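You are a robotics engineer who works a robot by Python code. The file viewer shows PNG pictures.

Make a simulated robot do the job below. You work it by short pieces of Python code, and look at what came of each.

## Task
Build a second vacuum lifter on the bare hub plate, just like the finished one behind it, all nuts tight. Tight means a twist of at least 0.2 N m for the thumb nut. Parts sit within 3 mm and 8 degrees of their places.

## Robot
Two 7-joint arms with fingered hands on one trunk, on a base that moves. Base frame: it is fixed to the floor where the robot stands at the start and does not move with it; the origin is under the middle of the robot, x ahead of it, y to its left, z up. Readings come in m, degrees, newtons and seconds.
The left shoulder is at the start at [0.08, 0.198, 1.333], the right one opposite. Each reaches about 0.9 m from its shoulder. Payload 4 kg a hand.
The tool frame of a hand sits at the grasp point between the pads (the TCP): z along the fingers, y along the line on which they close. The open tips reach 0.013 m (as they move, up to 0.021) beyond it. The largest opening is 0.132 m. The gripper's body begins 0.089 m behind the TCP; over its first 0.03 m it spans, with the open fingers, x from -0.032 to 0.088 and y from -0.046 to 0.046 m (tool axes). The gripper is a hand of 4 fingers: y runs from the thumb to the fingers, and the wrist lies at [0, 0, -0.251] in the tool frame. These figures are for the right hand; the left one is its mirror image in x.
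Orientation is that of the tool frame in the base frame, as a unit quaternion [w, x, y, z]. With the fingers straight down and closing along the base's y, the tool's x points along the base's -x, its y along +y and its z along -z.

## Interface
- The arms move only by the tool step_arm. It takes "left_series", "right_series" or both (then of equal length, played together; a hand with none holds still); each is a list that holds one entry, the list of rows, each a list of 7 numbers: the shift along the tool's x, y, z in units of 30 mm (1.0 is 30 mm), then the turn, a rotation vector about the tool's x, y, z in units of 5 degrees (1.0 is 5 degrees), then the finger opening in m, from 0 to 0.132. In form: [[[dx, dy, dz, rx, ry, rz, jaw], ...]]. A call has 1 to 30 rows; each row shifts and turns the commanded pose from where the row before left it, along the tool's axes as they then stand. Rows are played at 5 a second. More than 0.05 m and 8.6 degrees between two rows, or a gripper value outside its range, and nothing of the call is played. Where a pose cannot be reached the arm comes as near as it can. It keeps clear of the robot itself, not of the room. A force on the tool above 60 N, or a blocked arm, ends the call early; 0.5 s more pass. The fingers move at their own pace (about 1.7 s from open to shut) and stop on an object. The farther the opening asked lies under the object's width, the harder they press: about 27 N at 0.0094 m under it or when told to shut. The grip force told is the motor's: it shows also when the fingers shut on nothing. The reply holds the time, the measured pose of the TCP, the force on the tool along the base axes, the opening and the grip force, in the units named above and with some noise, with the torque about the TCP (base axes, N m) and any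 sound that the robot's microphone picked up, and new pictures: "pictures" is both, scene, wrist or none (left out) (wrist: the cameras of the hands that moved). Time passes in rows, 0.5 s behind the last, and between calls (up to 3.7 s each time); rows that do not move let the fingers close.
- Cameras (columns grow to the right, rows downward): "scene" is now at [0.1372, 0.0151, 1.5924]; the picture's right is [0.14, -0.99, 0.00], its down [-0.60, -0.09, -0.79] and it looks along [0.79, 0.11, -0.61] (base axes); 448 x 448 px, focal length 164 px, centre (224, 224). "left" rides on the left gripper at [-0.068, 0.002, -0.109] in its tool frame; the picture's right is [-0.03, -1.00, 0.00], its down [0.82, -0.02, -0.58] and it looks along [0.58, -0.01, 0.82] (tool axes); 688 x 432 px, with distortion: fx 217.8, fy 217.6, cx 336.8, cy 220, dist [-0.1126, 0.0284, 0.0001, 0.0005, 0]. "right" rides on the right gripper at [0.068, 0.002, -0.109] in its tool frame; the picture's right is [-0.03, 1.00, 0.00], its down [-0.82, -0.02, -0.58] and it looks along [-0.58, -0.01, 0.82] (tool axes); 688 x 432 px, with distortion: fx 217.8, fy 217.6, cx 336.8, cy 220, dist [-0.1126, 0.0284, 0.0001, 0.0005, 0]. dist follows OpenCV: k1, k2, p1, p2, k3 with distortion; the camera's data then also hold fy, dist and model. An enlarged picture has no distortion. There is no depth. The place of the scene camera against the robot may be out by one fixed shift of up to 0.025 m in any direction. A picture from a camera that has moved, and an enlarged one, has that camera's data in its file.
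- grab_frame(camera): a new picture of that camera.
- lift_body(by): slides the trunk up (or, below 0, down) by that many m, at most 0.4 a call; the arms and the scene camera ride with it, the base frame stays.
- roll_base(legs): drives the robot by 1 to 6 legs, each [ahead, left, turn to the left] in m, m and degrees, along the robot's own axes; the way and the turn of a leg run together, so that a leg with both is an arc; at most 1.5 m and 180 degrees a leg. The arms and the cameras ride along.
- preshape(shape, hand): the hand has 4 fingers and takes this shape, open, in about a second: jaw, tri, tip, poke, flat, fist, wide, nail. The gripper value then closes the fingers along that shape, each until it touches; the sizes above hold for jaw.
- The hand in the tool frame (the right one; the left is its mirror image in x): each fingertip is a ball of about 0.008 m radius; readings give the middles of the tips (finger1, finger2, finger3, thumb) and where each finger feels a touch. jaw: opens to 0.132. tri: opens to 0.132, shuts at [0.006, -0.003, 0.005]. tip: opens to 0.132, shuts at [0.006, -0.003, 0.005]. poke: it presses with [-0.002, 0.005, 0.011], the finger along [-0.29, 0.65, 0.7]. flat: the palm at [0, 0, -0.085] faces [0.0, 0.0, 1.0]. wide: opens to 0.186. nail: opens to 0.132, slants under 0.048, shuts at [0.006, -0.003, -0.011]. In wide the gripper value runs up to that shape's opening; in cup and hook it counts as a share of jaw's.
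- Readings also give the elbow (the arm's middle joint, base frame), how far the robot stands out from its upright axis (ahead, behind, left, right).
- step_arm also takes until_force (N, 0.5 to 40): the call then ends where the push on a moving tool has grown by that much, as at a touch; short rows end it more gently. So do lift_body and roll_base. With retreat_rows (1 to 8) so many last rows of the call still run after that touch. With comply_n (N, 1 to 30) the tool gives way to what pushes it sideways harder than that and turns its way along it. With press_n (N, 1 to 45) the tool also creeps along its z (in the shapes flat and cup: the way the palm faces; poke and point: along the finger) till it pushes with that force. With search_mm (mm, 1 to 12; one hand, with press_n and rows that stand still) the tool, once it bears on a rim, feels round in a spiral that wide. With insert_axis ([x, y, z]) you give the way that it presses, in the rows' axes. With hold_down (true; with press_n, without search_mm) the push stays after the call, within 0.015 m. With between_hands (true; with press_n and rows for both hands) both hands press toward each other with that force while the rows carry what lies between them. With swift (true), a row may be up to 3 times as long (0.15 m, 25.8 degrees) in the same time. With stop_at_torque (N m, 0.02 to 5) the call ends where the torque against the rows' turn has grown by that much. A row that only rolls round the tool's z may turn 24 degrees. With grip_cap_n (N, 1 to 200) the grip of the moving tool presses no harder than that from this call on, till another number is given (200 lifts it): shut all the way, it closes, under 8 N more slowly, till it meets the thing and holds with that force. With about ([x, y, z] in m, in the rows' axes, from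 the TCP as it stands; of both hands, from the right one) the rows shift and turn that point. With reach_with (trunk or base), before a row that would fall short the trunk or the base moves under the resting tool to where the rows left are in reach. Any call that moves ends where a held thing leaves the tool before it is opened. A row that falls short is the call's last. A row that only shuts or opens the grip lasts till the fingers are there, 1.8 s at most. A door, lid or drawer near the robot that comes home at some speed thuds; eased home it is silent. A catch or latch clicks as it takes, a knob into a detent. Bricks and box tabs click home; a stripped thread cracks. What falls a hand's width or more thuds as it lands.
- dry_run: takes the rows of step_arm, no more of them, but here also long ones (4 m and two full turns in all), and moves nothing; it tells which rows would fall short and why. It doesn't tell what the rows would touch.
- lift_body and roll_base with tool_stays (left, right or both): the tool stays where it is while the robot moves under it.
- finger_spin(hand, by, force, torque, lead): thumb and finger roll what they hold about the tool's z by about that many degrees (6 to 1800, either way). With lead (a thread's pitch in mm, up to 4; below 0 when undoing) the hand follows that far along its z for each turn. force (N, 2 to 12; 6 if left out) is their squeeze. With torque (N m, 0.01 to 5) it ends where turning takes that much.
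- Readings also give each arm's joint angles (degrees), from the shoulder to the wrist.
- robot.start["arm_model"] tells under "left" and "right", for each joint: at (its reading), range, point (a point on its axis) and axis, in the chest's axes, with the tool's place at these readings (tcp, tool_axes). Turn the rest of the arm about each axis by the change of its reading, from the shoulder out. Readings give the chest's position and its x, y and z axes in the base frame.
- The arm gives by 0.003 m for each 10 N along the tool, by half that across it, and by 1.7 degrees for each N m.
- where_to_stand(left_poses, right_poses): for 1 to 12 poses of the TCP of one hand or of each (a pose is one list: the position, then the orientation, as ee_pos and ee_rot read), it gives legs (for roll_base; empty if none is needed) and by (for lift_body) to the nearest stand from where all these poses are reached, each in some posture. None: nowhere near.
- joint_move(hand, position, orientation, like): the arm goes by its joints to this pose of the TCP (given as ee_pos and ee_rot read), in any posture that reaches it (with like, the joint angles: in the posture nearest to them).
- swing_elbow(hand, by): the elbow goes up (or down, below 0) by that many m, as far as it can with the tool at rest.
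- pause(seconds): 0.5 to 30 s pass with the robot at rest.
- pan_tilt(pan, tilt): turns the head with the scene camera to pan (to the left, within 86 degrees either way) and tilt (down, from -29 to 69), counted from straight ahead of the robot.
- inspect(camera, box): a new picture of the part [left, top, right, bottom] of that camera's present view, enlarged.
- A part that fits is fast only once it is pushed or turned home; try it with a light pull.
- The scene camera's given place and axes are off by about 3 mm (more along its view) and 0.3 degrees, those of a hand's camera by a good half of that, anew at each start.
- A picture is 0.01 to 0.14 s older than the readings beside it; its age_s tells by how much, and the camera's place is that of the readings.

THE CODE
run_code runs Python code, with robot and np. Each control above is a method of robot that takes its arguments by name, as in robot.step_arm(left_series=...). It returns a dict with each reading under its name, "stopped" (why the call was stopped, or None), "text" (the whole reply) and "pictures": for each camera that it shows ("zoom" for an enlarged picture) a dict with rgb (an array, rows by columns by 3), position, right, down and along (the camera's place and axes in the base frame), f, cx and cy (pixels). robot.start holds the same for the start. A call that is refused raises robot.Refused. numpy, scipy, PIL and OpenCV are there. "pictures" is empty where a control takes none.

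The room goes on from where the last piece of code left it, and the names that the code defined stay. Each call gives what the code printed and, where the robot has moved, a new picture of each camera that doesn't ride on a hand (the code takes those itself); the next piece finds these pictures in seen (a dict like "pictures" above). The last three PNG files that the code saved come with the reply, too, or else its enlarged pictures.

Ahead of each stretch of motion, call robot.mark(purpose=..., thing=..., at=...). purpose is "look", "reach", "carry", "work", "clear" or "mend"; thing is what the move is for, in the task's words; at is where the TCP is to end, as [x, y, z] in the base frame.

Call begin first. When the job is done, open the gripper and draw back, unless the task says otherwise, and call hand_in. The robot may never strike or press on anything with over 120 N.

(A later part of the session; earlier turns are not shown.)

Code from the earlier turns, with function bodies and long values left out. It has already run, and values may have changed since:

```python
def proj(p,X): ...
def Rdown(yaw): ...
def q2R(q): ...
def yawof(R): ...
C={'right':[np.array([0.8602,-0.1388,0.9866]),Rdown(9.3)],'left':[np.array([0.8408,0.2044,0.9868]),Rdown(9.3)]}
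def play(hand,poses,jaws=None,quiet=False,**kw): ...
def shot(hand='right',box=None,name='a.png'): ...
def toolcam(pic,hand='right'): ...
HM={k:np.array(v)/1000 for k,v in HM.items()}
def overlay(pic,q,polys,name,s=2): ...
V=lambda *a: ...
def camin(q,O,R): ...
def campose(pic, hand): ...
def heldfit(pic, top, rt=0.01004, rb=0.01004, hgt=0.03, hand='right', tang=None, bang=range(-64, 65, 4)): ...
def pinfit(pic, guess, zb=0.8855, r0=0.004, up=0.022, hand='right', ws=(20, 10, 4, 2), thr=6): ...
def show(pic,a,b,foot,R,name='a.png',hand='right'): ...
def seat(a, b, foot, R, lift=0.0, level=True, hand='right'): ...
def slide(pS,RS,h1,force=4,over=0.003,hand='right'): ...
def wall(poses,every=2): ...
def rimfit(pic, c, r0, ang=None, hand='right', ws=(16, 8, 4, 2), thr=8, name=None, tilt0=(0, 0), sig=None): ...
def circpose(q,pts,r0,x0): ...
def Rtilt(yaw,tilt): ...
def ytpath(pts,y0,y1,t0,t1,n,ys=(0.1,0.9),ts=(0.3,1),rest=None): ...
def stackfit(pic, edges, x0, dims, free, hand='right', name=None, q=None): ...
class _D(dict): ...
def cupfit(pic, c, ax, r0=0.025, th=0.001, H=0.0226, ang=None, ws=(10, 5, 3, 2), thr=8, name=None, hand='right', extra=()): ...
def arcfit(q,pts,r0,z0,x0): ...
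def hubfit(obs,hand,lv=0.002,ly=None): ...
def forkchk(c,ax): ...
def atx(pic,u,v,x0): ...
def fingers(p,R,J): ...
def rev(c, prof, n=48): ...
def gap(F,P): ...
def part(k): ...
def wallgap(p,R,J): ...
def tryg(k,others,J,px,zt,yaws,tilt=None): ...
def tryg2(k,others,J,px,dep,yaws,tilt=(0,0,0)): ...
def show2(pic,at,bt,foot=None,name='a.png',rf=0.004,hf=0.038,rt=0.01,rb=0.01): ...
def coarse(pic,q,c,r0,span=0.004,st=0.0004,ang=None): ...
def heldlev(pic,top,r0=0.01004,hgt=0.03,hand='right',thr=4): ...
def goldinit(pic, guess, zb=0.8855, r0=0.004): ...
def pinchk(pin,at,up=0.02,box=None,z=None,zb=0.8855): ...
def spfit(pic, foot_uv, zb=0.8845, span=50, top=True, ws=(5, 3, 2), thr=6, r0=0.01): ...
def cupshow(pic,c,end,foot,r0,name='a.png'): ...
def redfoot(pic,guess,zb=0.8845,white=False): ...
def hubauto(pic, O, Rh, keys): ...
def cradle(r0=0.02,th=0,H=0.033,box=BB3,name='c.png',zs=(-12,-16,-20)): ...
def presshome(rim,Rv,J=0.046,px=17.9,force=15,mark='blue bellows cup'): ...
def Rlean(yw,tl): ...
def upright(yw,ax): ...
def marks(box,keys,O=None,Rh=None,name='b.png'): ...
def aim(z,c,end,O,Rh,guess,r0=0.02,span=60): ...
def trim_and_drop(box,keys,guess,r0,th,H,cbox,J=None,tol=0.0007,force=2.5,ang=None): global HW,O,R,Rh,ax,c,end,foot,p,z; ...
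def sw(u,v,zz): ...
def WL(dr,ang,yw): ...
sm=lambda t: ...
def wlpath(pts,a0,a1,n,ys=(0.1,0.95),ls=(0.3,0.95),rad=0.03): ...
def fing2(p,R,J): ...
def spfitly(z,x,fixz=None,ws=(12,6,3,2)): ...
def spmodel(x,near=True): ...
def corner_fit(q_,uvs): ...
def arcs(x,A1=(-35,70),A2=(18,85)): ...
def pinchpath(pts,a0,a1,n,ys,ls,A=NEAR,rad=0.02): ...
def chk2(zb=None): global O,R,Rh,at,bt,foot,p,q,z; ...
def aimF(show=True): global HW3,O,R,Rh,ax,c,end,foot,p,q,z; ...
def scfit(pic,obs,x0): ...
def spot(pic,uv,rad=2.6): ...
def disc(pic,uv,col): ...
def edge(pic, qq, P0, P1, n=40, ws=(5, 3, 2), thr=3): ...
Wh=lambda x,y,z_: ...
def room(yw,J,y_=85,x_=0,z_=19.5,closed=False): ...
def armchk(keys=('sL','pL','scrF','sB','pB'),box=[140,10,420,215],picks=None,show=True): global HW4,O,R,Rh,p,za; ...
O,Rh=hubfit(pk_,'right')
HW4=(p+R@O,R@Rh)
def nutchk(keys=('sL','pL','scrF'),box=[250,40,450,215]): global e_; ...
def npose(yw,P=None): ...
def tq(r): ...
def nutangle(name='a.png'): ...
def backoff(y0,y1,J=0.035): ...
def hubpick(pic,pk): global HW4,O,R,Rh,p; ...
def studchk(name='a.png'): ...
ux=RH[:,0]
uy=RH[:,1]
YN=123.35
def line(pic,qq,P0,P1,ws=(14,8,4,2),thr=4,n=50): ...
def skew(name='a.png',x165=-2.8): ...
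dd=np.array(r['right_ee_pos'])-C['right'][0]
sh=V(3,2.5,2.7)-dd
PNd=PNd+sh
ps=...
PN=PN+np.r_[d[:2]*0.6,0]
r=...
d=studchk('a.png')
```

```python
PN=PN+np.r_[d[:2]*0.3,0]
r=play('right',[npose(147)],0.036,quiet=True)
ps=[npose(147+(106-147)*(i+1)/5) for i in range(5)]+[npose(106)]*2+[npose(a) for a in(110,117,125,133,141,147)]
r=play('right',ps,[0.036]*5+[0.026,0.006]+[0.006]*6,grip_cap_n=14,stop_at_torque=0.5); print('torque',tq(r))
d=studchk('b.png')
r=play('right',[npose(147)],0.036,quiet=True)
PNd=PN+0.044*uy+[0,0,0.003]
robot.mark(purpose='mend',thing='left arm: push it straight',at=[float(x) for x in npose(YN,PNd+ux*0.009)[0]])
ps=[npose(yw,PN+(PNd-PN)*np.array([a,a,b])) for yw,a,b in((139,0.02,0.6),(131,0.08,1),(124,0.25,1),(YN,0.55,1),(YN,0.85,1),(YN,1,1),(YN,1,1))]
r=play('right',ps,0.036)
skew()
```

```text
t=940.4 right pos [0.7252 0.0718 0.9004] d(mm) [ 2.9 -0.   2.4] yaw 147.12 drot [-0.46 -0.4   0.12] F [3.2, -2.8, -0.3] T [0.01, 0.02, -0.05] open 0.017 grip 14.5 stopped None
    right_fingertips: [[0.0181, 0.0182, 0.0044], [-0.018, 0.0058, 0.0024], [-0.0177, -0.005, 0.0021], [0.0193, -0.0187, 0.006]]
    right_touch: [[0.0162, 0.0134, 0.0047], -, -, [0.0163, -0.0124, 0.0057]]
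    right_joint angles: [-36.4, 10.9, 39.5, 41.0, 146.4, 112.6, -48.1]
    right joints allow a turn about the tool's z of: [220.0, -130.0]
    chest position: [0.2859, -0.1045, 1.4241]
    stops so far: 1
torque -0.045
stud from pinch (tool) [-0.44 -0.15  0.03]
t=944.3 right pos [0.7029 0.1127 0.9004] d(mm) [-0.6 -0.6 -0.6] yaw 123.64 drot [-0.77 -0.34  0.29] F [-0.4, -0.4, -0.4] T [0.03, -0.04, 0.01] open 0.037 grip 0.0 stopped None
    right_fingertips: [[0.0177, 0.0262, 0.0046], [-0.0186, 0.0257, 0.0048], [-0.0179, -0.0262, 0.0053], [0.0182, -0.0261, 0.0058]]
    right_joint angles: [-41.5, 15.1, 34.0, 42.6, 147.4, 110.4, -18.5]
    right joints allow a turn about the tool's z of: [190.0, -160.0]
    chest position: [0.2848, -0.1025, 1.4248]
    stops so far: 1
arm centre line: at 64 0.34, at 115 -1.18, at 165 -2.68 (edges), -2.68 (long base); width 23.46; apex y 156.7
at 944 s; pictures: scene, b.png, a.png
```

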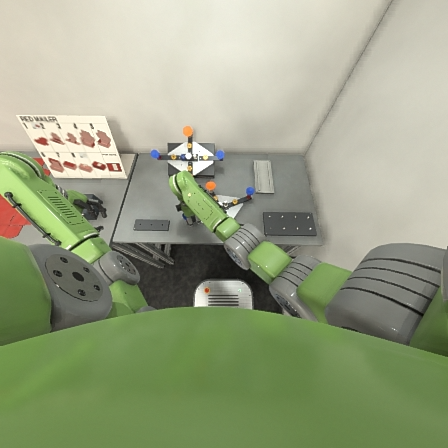

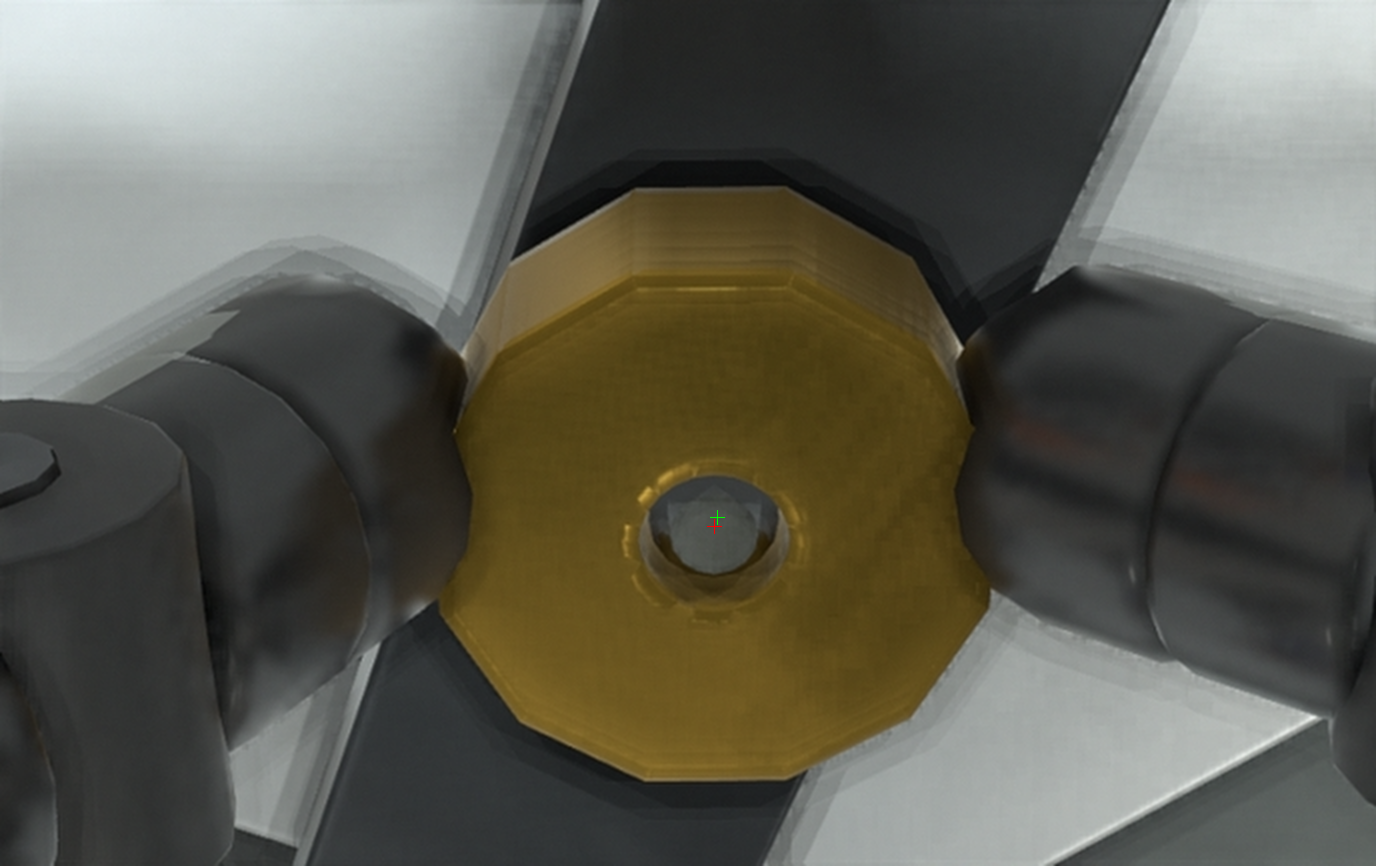

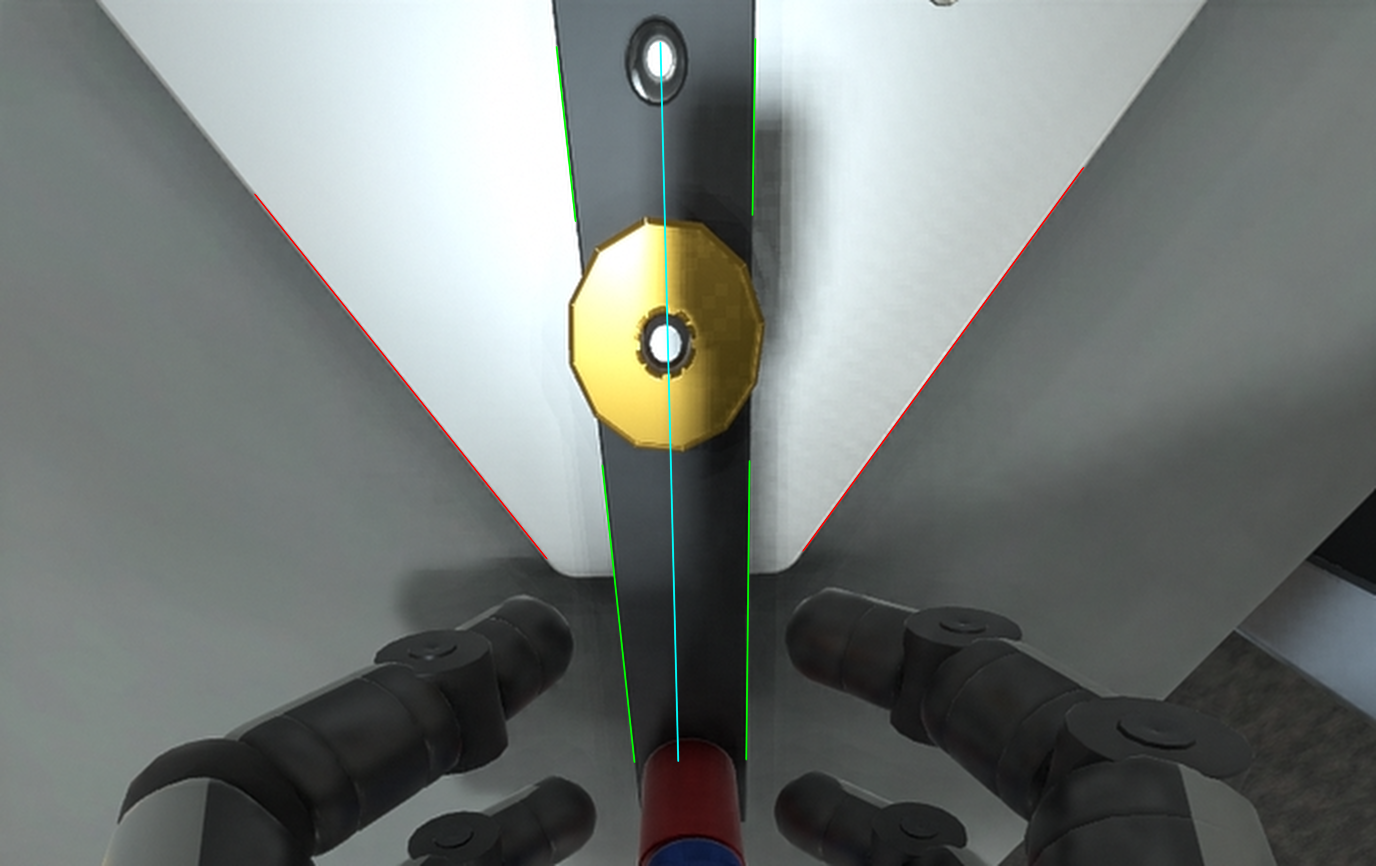

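```python
ps=[npose(YN,PNd+ux*a/1000) for a in(3,6,8,9.5,10.7,10.7,10.7)]
r=play('right',ps,0.036,until_force=4)
skew(x165=-1.2)
```

```text
t=946.0 right pos [0.7133 0.1197 0.9001] d(mm) [ 0.8  0.5 -0.9] yaw 123.74 drot [-0.51 -0.35  0.39] F [-0.4, -0.2, 0.4] T [0.0, 0.0, 0.0] open 0.037 grip 0.1 stopped None
    right_mean force: [-0.38, 0.23, -0.15]
    right_fingertips: [[0.0177, 0.0262, 0.0046], [-0.018, 0.0272, 0.0057], [-0.0179, -0.0262, 0.0053], [0.0182, -0.0261, 0.0058]]
    right_joint angles: [-41.0, 18.4, 31.9, 40.4, 148.2, 109.0, -18.4]
    right joints allow a turn about the tool's z of: [190.0, -160.0]
    chest position: [0.2849, -0.1027, 1.4248]
    stops so far: 1
arm centre line: at 64 -0.23, at 115 -0.05, at 165 0.20 (edges), 0.12 (long base); width 23.74; apex y 157.4
at 946 s; pictures: scene, a.png
```

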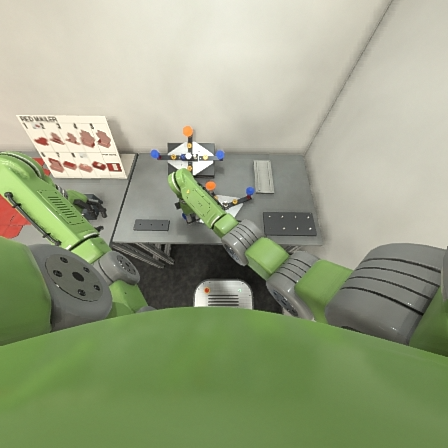

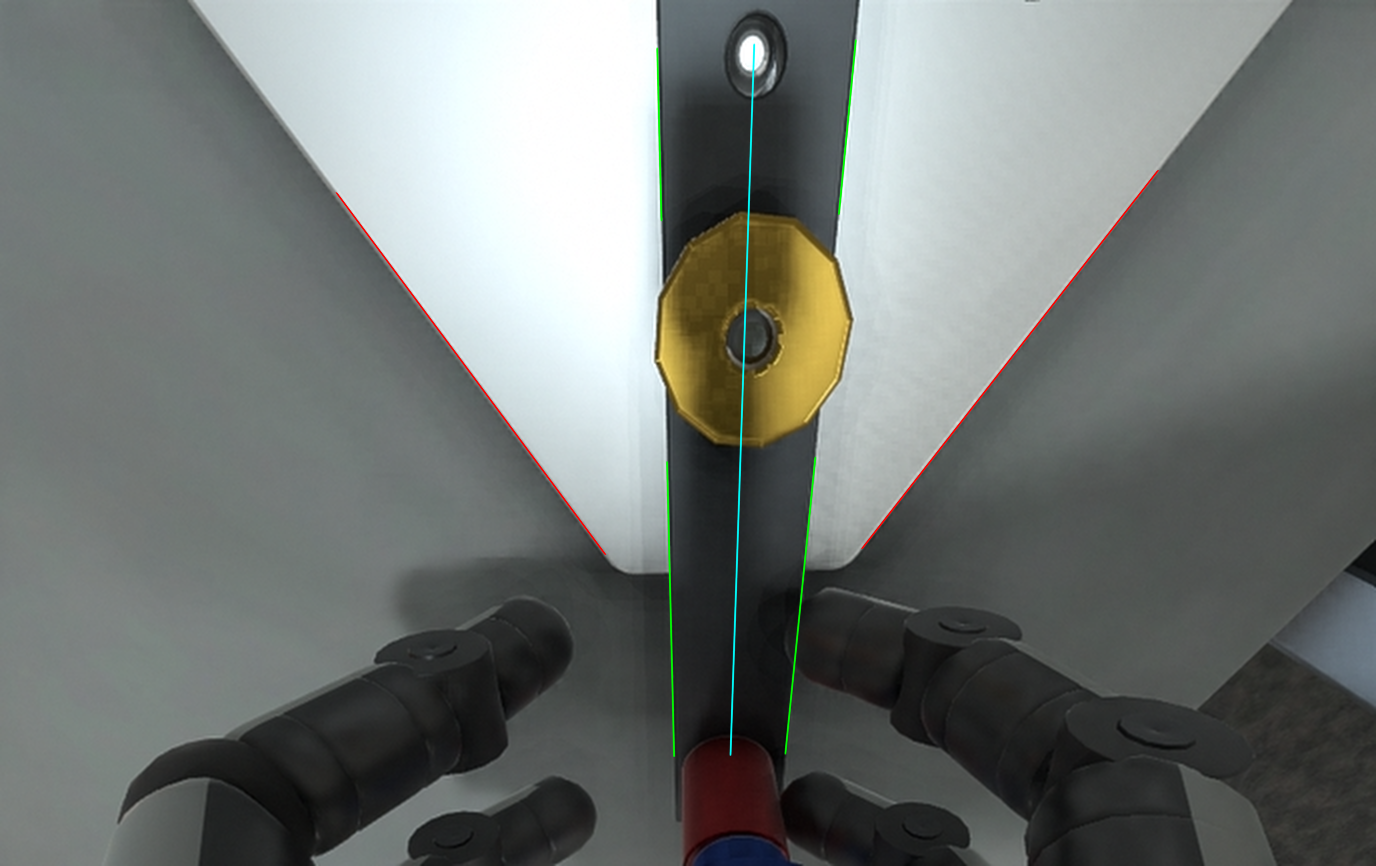

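```python
PN=PN+[0,0,0.0006]
robot.mark(purpose='mend',thing='left thumb nut: tighten it again',at=[float(x) for x in npose(147)[0]])
ps=[npose(YN,PNd+ux*0.006),npose(YN,PNd+ux*0.001-uy*0.004),npose(YN,PNd-uy*0.016)]+[npose(yw,PN+(PNd-PN)*np.array([a,a,b])) for yw,a,b in((125,0.33,1),(129,0.12,1),(136,0.03,0.8),(143,0,0.4),(147,0,0),(147,0,0))]
r=play('right',ps,0.036); d=studchk('a.png')
```

```text
t=948.1 right pos [0.7226 0.0719 0.9015] d(mm) [0.3 0.1 2.9] yaw 147.12 drot [-0.32 -0.32  0.12] F [0.7, 0.0, -0.8] T [0.0, 0.02, -0.02] open 0.0363 grip 0.0 stopped None
    right_fingertips: [[0.0177, 0.0262, 0.0046], [-0.0173, 0.0263, 0.0062], [-0.0179, -0.0262, 0.0053], [0.0182, -0.0261, 0.0058]]
    right_joint angles: [-36.6, 10.8, 38.7, 42.1, 146.5, 112.8, -48.1]
    right joints allow a turn about the tool's z of: [220.0, -130.0]
    chest position: [0.2848, -0.1031, 1.4248]
    stops so far: 1
stud from pinch (tool) [ 2.59 -0.81 -0.16]
at 948 s; pictures: scene, a.png
```

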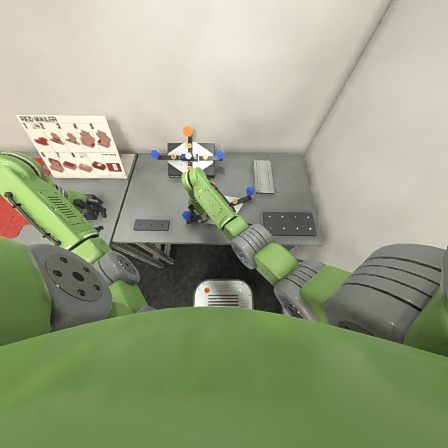

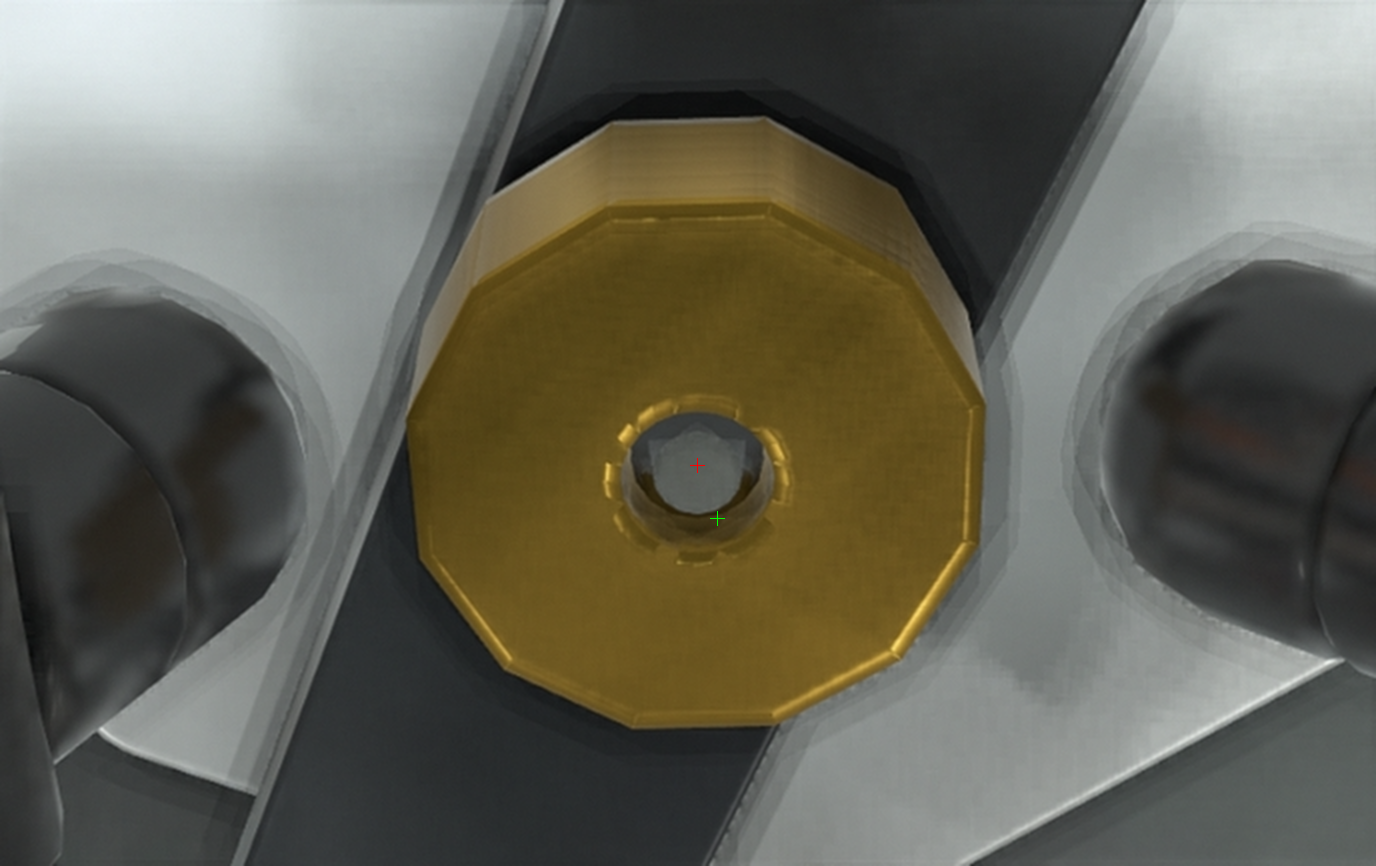

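```python
from scipy.ndimage import binary_fill_holes,label
def nut3(name='a.png'):
    zn=shot('right',[290,60,440,200],name); p,R=campose(zn,'right'); qq=camin(toolcam(zn),R.T@(HW4[0]-p),R.T@HW4[1])
    im=zn['rgb'].astype(float); yy_,xx_=np.mgrid[:im.shape[0],:im.shape[1]]; g=im.mean(2); pk={}
    uv=proj(qq,np.array(HM['scrF']))[0]; m=(np.hypot(xx_-uv[0],yy_-uv[1])<28)&(g<75); lb,n=label(m); k=1+np.argmax([(lb==i+1).sum() for i in range(n)]); pk['scrF']=(xx_[lb==k].mean(),yy_[lb==k].mean())
    uv=proj(qq,np.array(HM['pL']))[0]; w=np.hypot(xx_-uv[0],yy_-uv[1])<22; m=w&(g>0.5*(g[w].max()+np.median(g[w]))); lb,n=label(binary_fill_holes(m)); k=1+np.argmax([(lb==i+1).sum() for i in range(n)]); pk['pL']=(xx_[lb==k].mean(),yy_[lb==k].mean())
    gold=(im[...,0]>1.5*im[...,2])&(im[...,0]>50); hole=binary_fill_holes(gold)&~gold; lb,n=label(hole); k=1+np.argmax([(lb==i+1).sum() for i in range(n)]); pk['sL']=(xx_[lb==k].mean(),yy_[lb==k].mean()+1.2)
    e_=hubpick(zn,{k:tuple((np.array(v)+0.5)*2-0.5) for k,v in pk.items()})
    qq=camin(toolcam(zn),O,Rh); xat=lambda L,y_:L[0][0]+(L[1][0]-L[0][0])*(y_-L[0][1])/(L[1][1]-L[0][1])
    overlay(zn,qq,[([HM[k]],(255,0,0)) for k in pk],name); return e_
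e_=nut3()
```

```text
hub world [ 0.7874 -0.0096  0.8757] yaw,tilt [33.6   0.04 -0.03] rms 1.05
nut from pinch [ 2.04 -0.96 -1.03]
at 948 s; pictures: a.png
```

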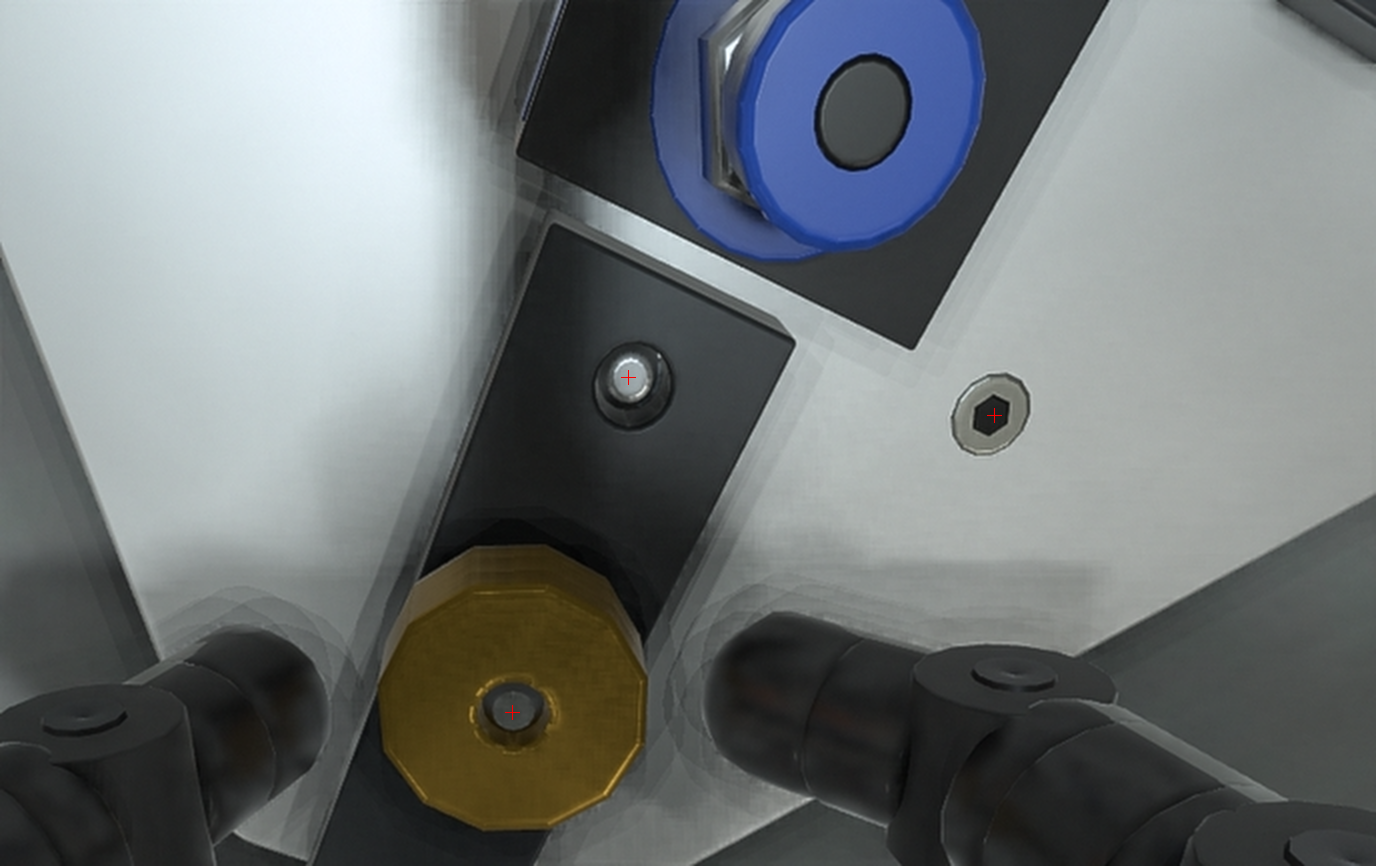

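```python
PN=PN+C['right'][1]@V(1.6,-0.6,0)*[1,1,0]
def tighten(cap,tqs,J=0.006,back=True,ys=(143,136,128,120,112,106)):
    ps=[];js=[]
    if back:
        r=play('right',[C['right']],0.036,quiet=True); y0=yawof(C['right'][1]); n=max(1,int(np.ceil((147-y0)/8.3)))
        ps=[npose(y0+(147-y0)*(i+1)/n) for i in range(n)]; js=[0.036]*n
    ps+=[npose(147)]*2+[npose(a) for a in ys]; js+=[0.026,J]+[J]*len(ys)
    r=play('right',ps,js,grip_cap_n=cap,stop_at_torque=tqs); print('torque',tq(r)); return r
r=tighten(14,0.25,back=False); d=studchk('b.png')
if not r['stopped'] and np.linalg.norm(d[:2])<0.002:
    r=tighten(14,0.25); d=studchk('a.png')
```

```text
t=950.5 right pos [0.7349 0.0776 0.8993] d(mm) [ 0.6 -0.4  0.7] yaw 105.93 drot [-0.43 -0.37 -0.07] F [-0.4, -2.9, 0.9] T [0.02, 0.0, 0.01] open 0.0174 grip 14.1 stopped None
    right_fingertips: [[0.0183, 0.0192, 0.0046], [-0.018, 0.0063, 0.001], [-0.0181, -0.0062, 0.001], [0.0183, -0.0176, 0.0051]]
    right_touch: [[0.0191, 0.013, 0.0051], -, -, [0.0172, -0.011, 0.0047]]
    right_joint angles: [-36.4, 12.7, 33.5, 46.8, 146.8, 110.9, -6.0]
    right joints allow a turn about the tool's z of: [180.0, -170.0]
    chest position: [0.2847, -0.1046, 1.4252]
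    stops so far: 1
torque 0.027
stud from pinch (tool) [-0.13  0.75  0.  ]
t=955.7 right pos [0.7351 0.0781 0.9017] d(mm) [0.8 0.1 3.1] yaw 105.93 drot [-0.5  -0.47 -0.07] F [-1.9, -1.6, 0.3] T [0.0, 0.02, 0.07] open 0.0208 grip 14.3 stopped None
    right_fingertips: [[0.0186, 0.0178, 0.0041], [-0.0176, 0.006, -0.0001], [-0.0183, -0.0064, 0.0012], [0.0175, -0.0164, 0.0042]]
    right_touch: [[0.0177, 0.0132, 0.0043], -, -, [0.0186, -0.0107, 0.0046]]
    right_joint angles: [-36.2, 13.0, 32.9, 47.5, 146.6, 111.3, -6.5]
    right joints allow a turn about the tool's z of: [180.0, -170.0]
    chest position: [0.2838, -0.1035, 1.4256]
    stops so far: 1
torque 0.109
stud from pinch (tool) [-0.46  0.85  0.02]
at 956 s; pictures: scene, b.png, a.png
```

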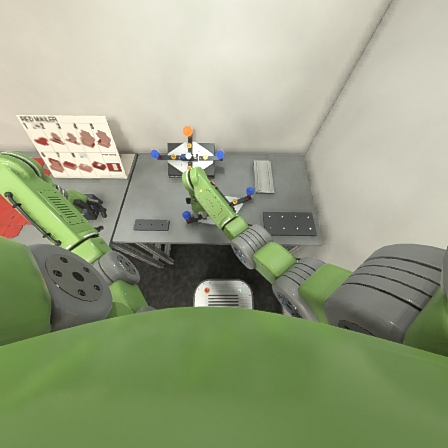

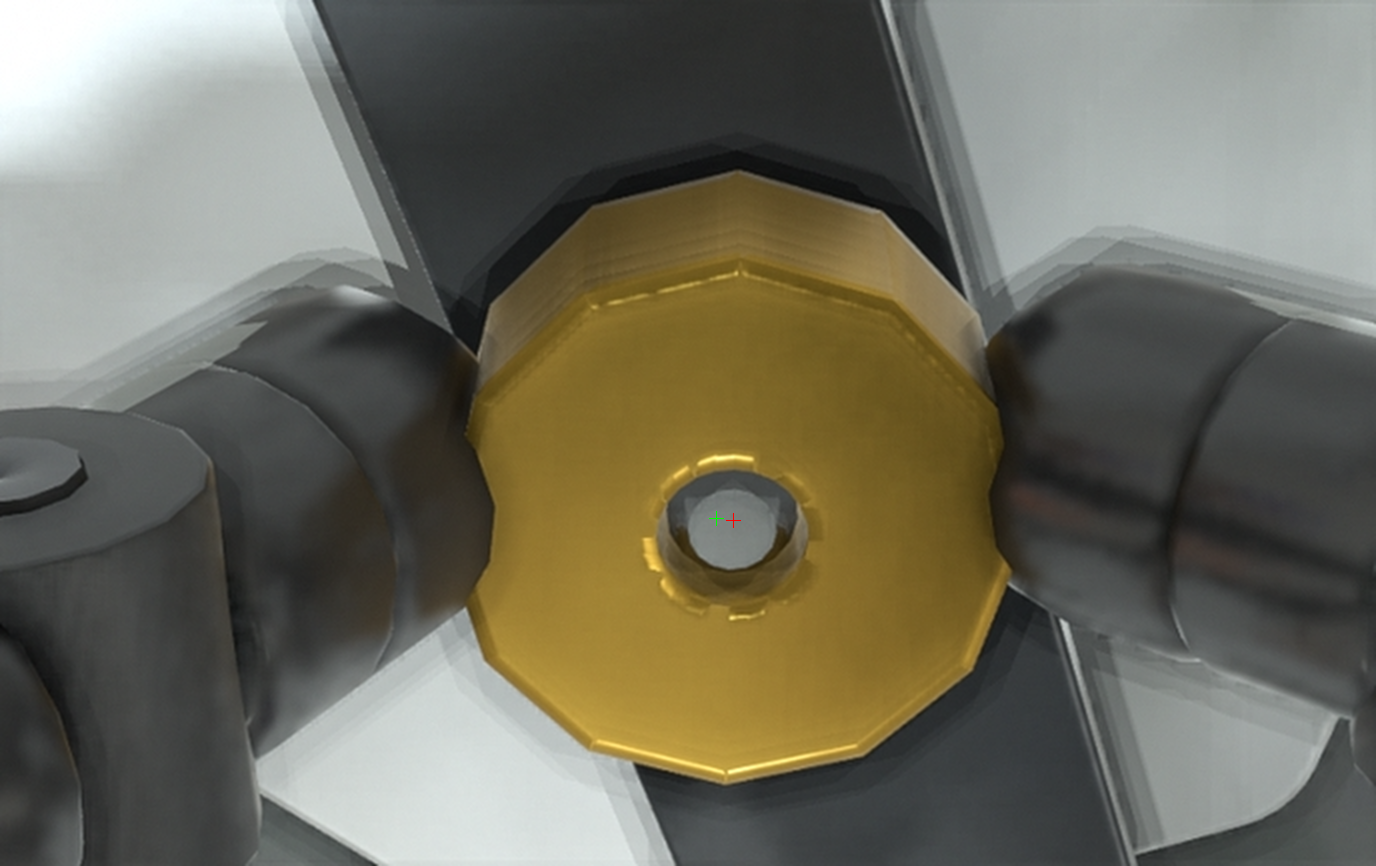

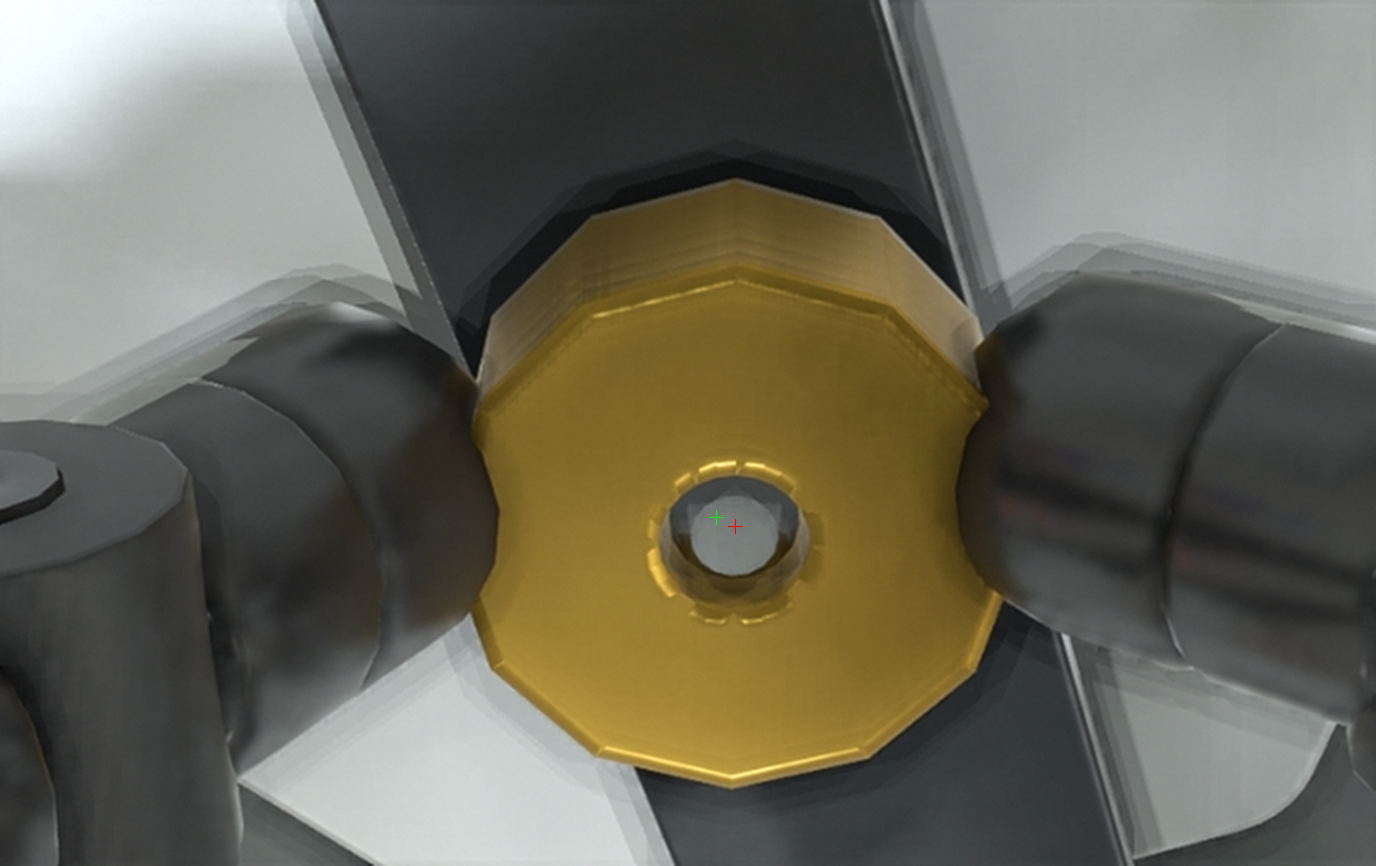

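```python
PN=PN+np.r_[d[:2]*0.5,0]
r=tighten(22,0.30); d=studchk('a.png')
```

```text
t=960.9 right pos [0.7361 0.0747 0.8998] d(mm) [ 2.2 -3.5  1.2] yaw 105.93 drot [-0.52 -0.31 -0.07] F [-0.8, -5.5, 1.3] T [-0.06, 0.02, 0.11] open 0.0205 grip 21.9 stopped None
    right_fingertips: [[0.0183, 0.0174, 0.0042], [-0.0182, 0.0047, -0.0008], [-0.0185, -0.0044, 0.0004], [0.0185, -0.0146, 0.003]]
    right_touch: [[0.0166, 0.0131, 0.0042], -, -, [0.0166, -0.0115, 0.0042]]
    right_joint angles: [-36.1, 13.2, 32.1, 48.0, 146.4, 111.7, -6.7]
    right joints allow a turn about the tool's z of: [180.0, -170.0]
    chest position: [0.2853, -0.1054, 1.4248]
    stops so far: 1
torque 0.144
stud from pinch (tool) [-3.74  0.27  0.22]
at 961 s; pictures: scene, a.png
```

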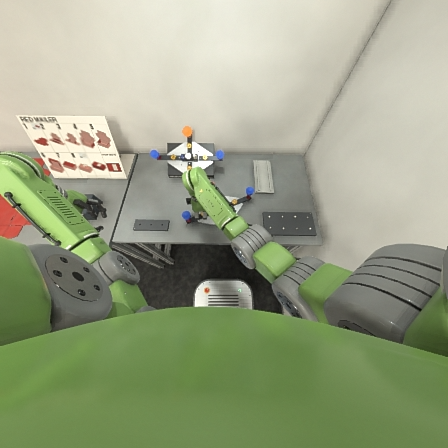

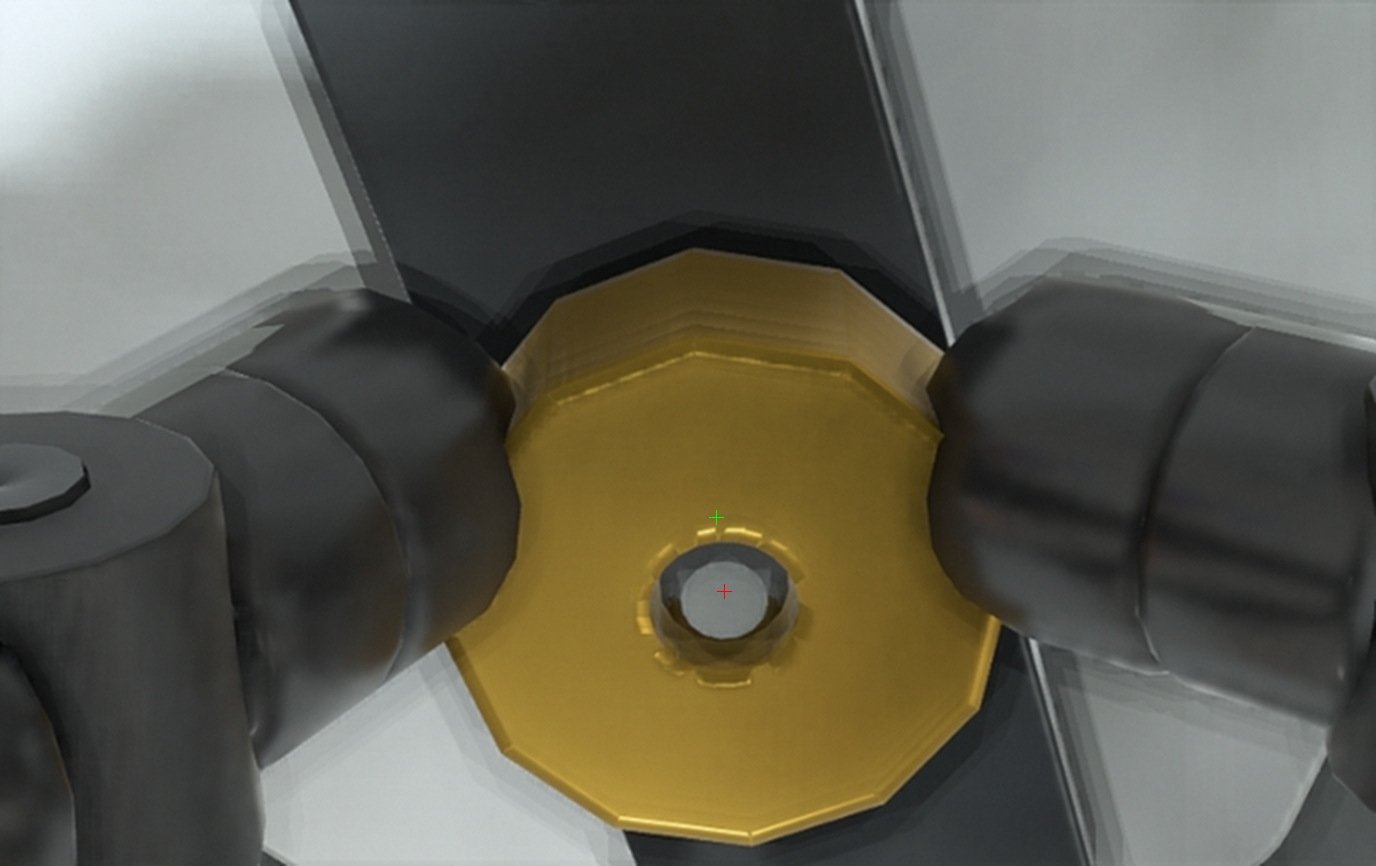

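```python
def swingback():
    r=play('right',[C['right']],0.036,quiet=True); y0=yawof(C['right'][1]); n=max(1,int(np.ceil((147-y0)/8.3)))
    return play('right',[npose(y0+(147-y0)*(i+1)/n) for i in range(n)]+[npose(147)],0.036)
r=swingback(); d=studchk('b.png')
zk=shot('right',[250,40,450,300],'c.png')
```

```text
t=964.3 right pos [0.724  0.0728 0.9   ] d(mm) [0.5 1.2 1.4] yaw 147.23 drot [-0.46 -0.4   0.23] F [0.3, 0.2, 0.4] T [0.01, 0.0, 0.04] open 0.0373 grip 0.0 stopped None
    right_fingertips: [[0.0178, 0.0262, 0.005], [-0.0184, 0.0269, 0.0046], [-0.0181, -0.026, 0.0059], [0.019, -0.0253, 0.0052]]
    right_joint angles: [-36.5, 11.9, 36.2, 44.0, 146.0, 113.7, -48.7]
    right joints allow a turn about the tool's z of: [220.0, -130.0]
    chest position: [0.2849, -0.1034, 1.425]
    stops so far: 1
stud from pinch (tool) [ 1.15 -0.1  -0.07]
at 964 s; pictures: scene, b.png, c.png
```

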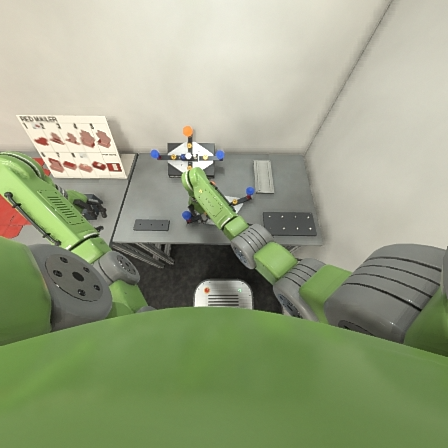

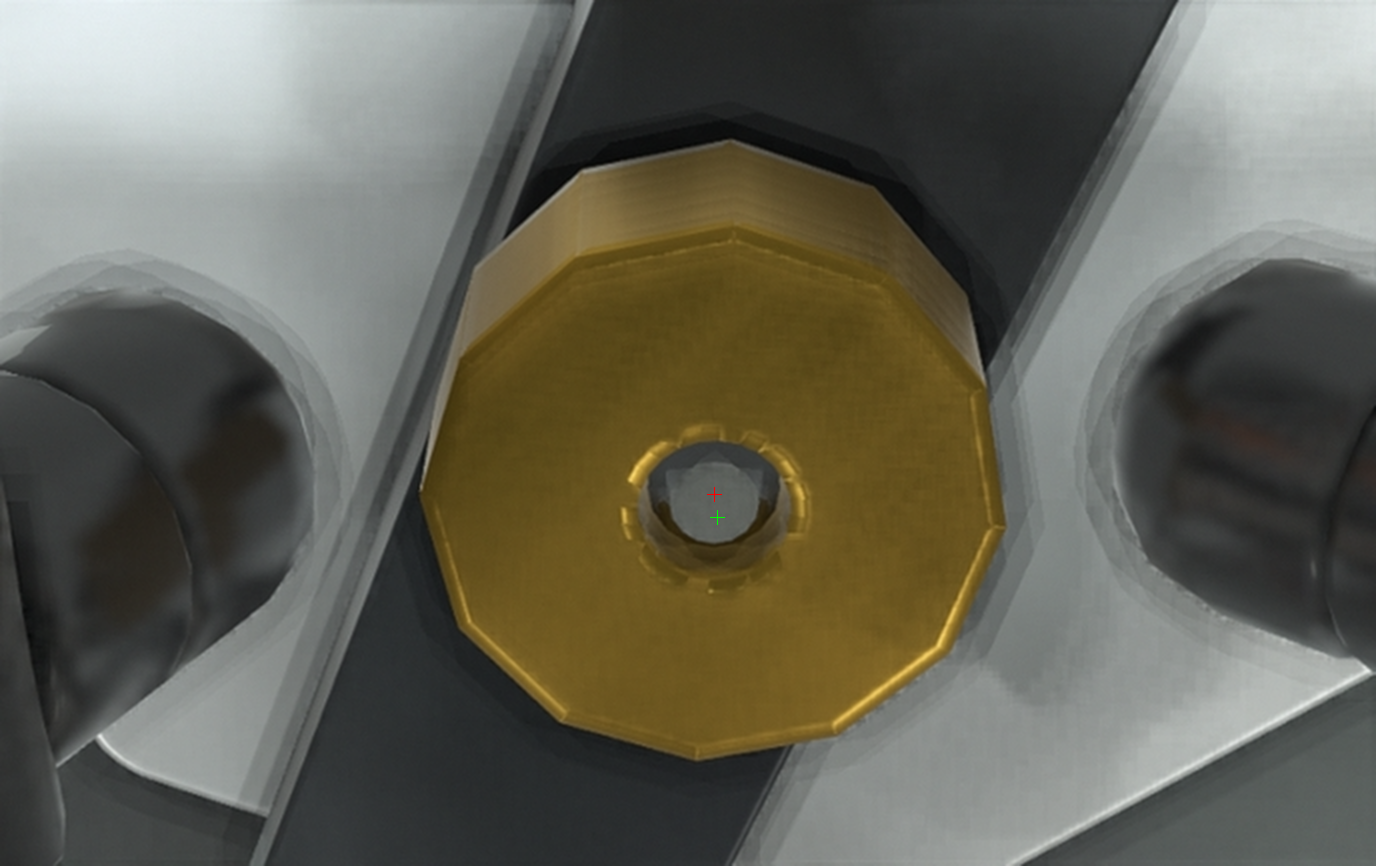

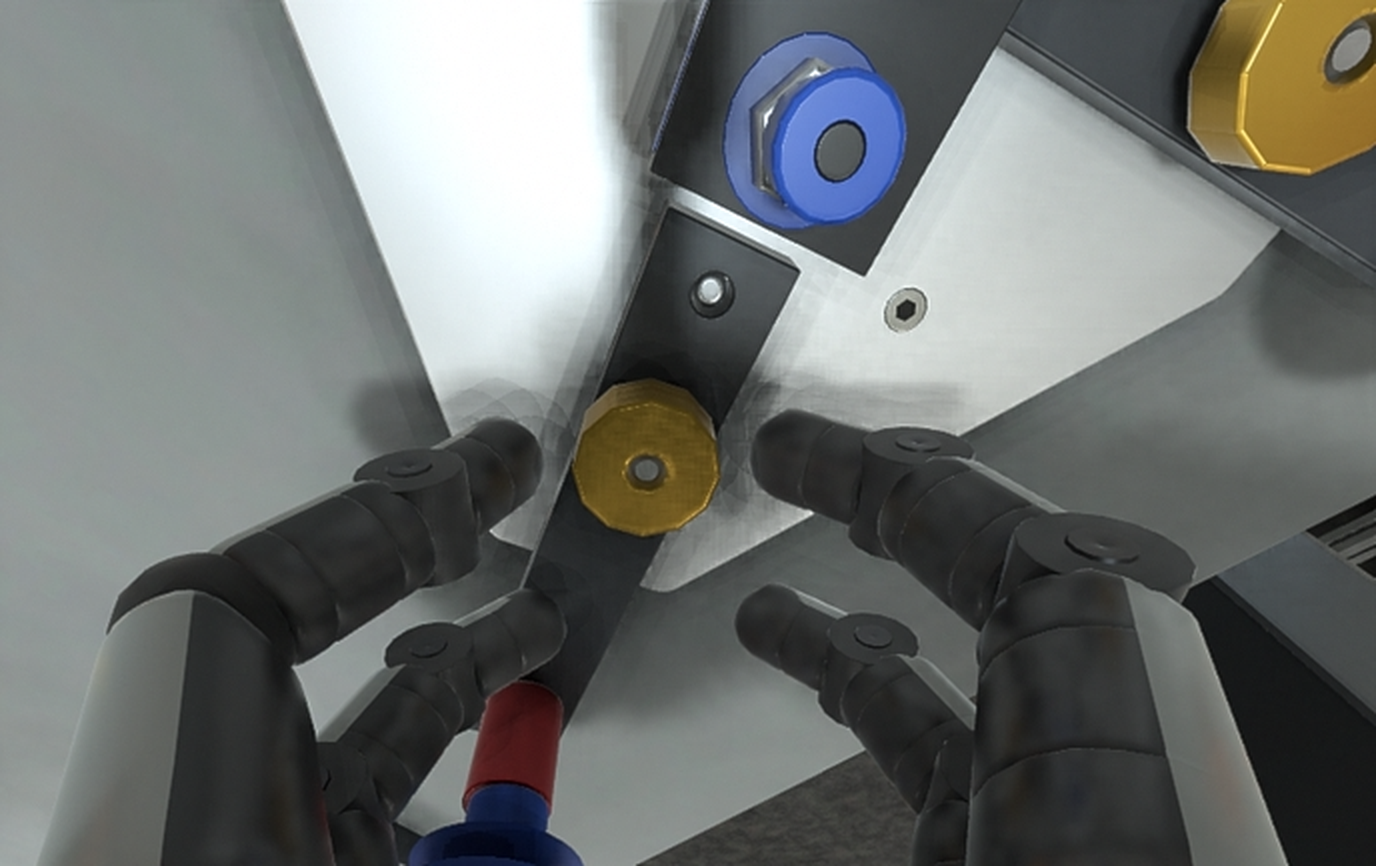

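```python
hubpick(zk,{'sL':(646,470),'pL':(711,290),'scrF':(906,310),'sF':(1353,46)})
qq=camin(toolcam(zk),O,Rh); L=[]
for nm,a_,b_ in(('back top',V(12,50,10),V(12,125,10)),('front top',V(-12,50,10),V(-12,170,10))):
    x,M=edge(zk,qq,a_,b_,n=80,ws=(5,3,2),thr=3); print(nm,(x*1000).round(2),'angle',np.degrees((x[1]-x[0])/(b_[1]-a_[1])).round(2)); L.append((M[[0,-1]],(0,255,255)))
overlay(zk,qq,L,'c.png')
dA=Rdown(147)@V(0.2,-0.1,0); dB=Rdown(106)@V(-1.2,0.6,0)
def spose(yw): k=(147-yw)/41; return npose(yw,PN+dA*(1-k)+dB*k)
def stroke2(cap,tqs,J=0.006):
    ys=(143,137,130,123,116,110,106)
    r=play('right',[spose(147)]*2+[spose(a) for a in ys],[0.026,J]+[J]*len(ys),grip_cap_n=cap,stop_at_torque=tqs); print('torque',tq(r)); return r
r=stroke2(22,0.33); d=studchk('a.png')
```

```text
hub world [ 0.7876 -0.0082  0.8753] yaw,tilt [33.42  0.   -0.  ] rms 0.26
nut from pinch [ 0.87 -0.21 -1.05]
back top [11.53 11.87] angle 0.26
front top [-12.03 -11.07] angle 0.46
t=967.5 right pos [0.7334 0.0798 0.8987] d(mm) [0.4 0.7 0.1] yaw 106.51 drot [-0.47 -0.07  0.51] F [-0.8, 0.5, 0.0] T [0.01, -0.03, 0.23] open 0.0192 grip 21.8 stopped None
    right_fingertips: [[0.0178, 0.0173, 0.0034], [-0.0185, 0.0048, -0.0003], [-0.0176, -0.0049, 0.0], [0.018, -0.0168, 0.0043]]
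    right_touch: [[0.0176, 0.0117, 0.0043], -, -, [0.0178, -0.0121, 0.0042]]
    right_joint angles: [-36.4, 13.5, 31.5, 48.6, 146.6, 111.9, -7.2]
    right joints allow a turn about the tool's z of: [180.0, -170.0]
    chest position: [0.2853, -0.1034, 1.425]
    stops so far: 1
torque 0.242
stud from pinch (tool) [ 0.62 -0.39 -0.04]
at 968 s; pictures: scene, c.png, a.png
```

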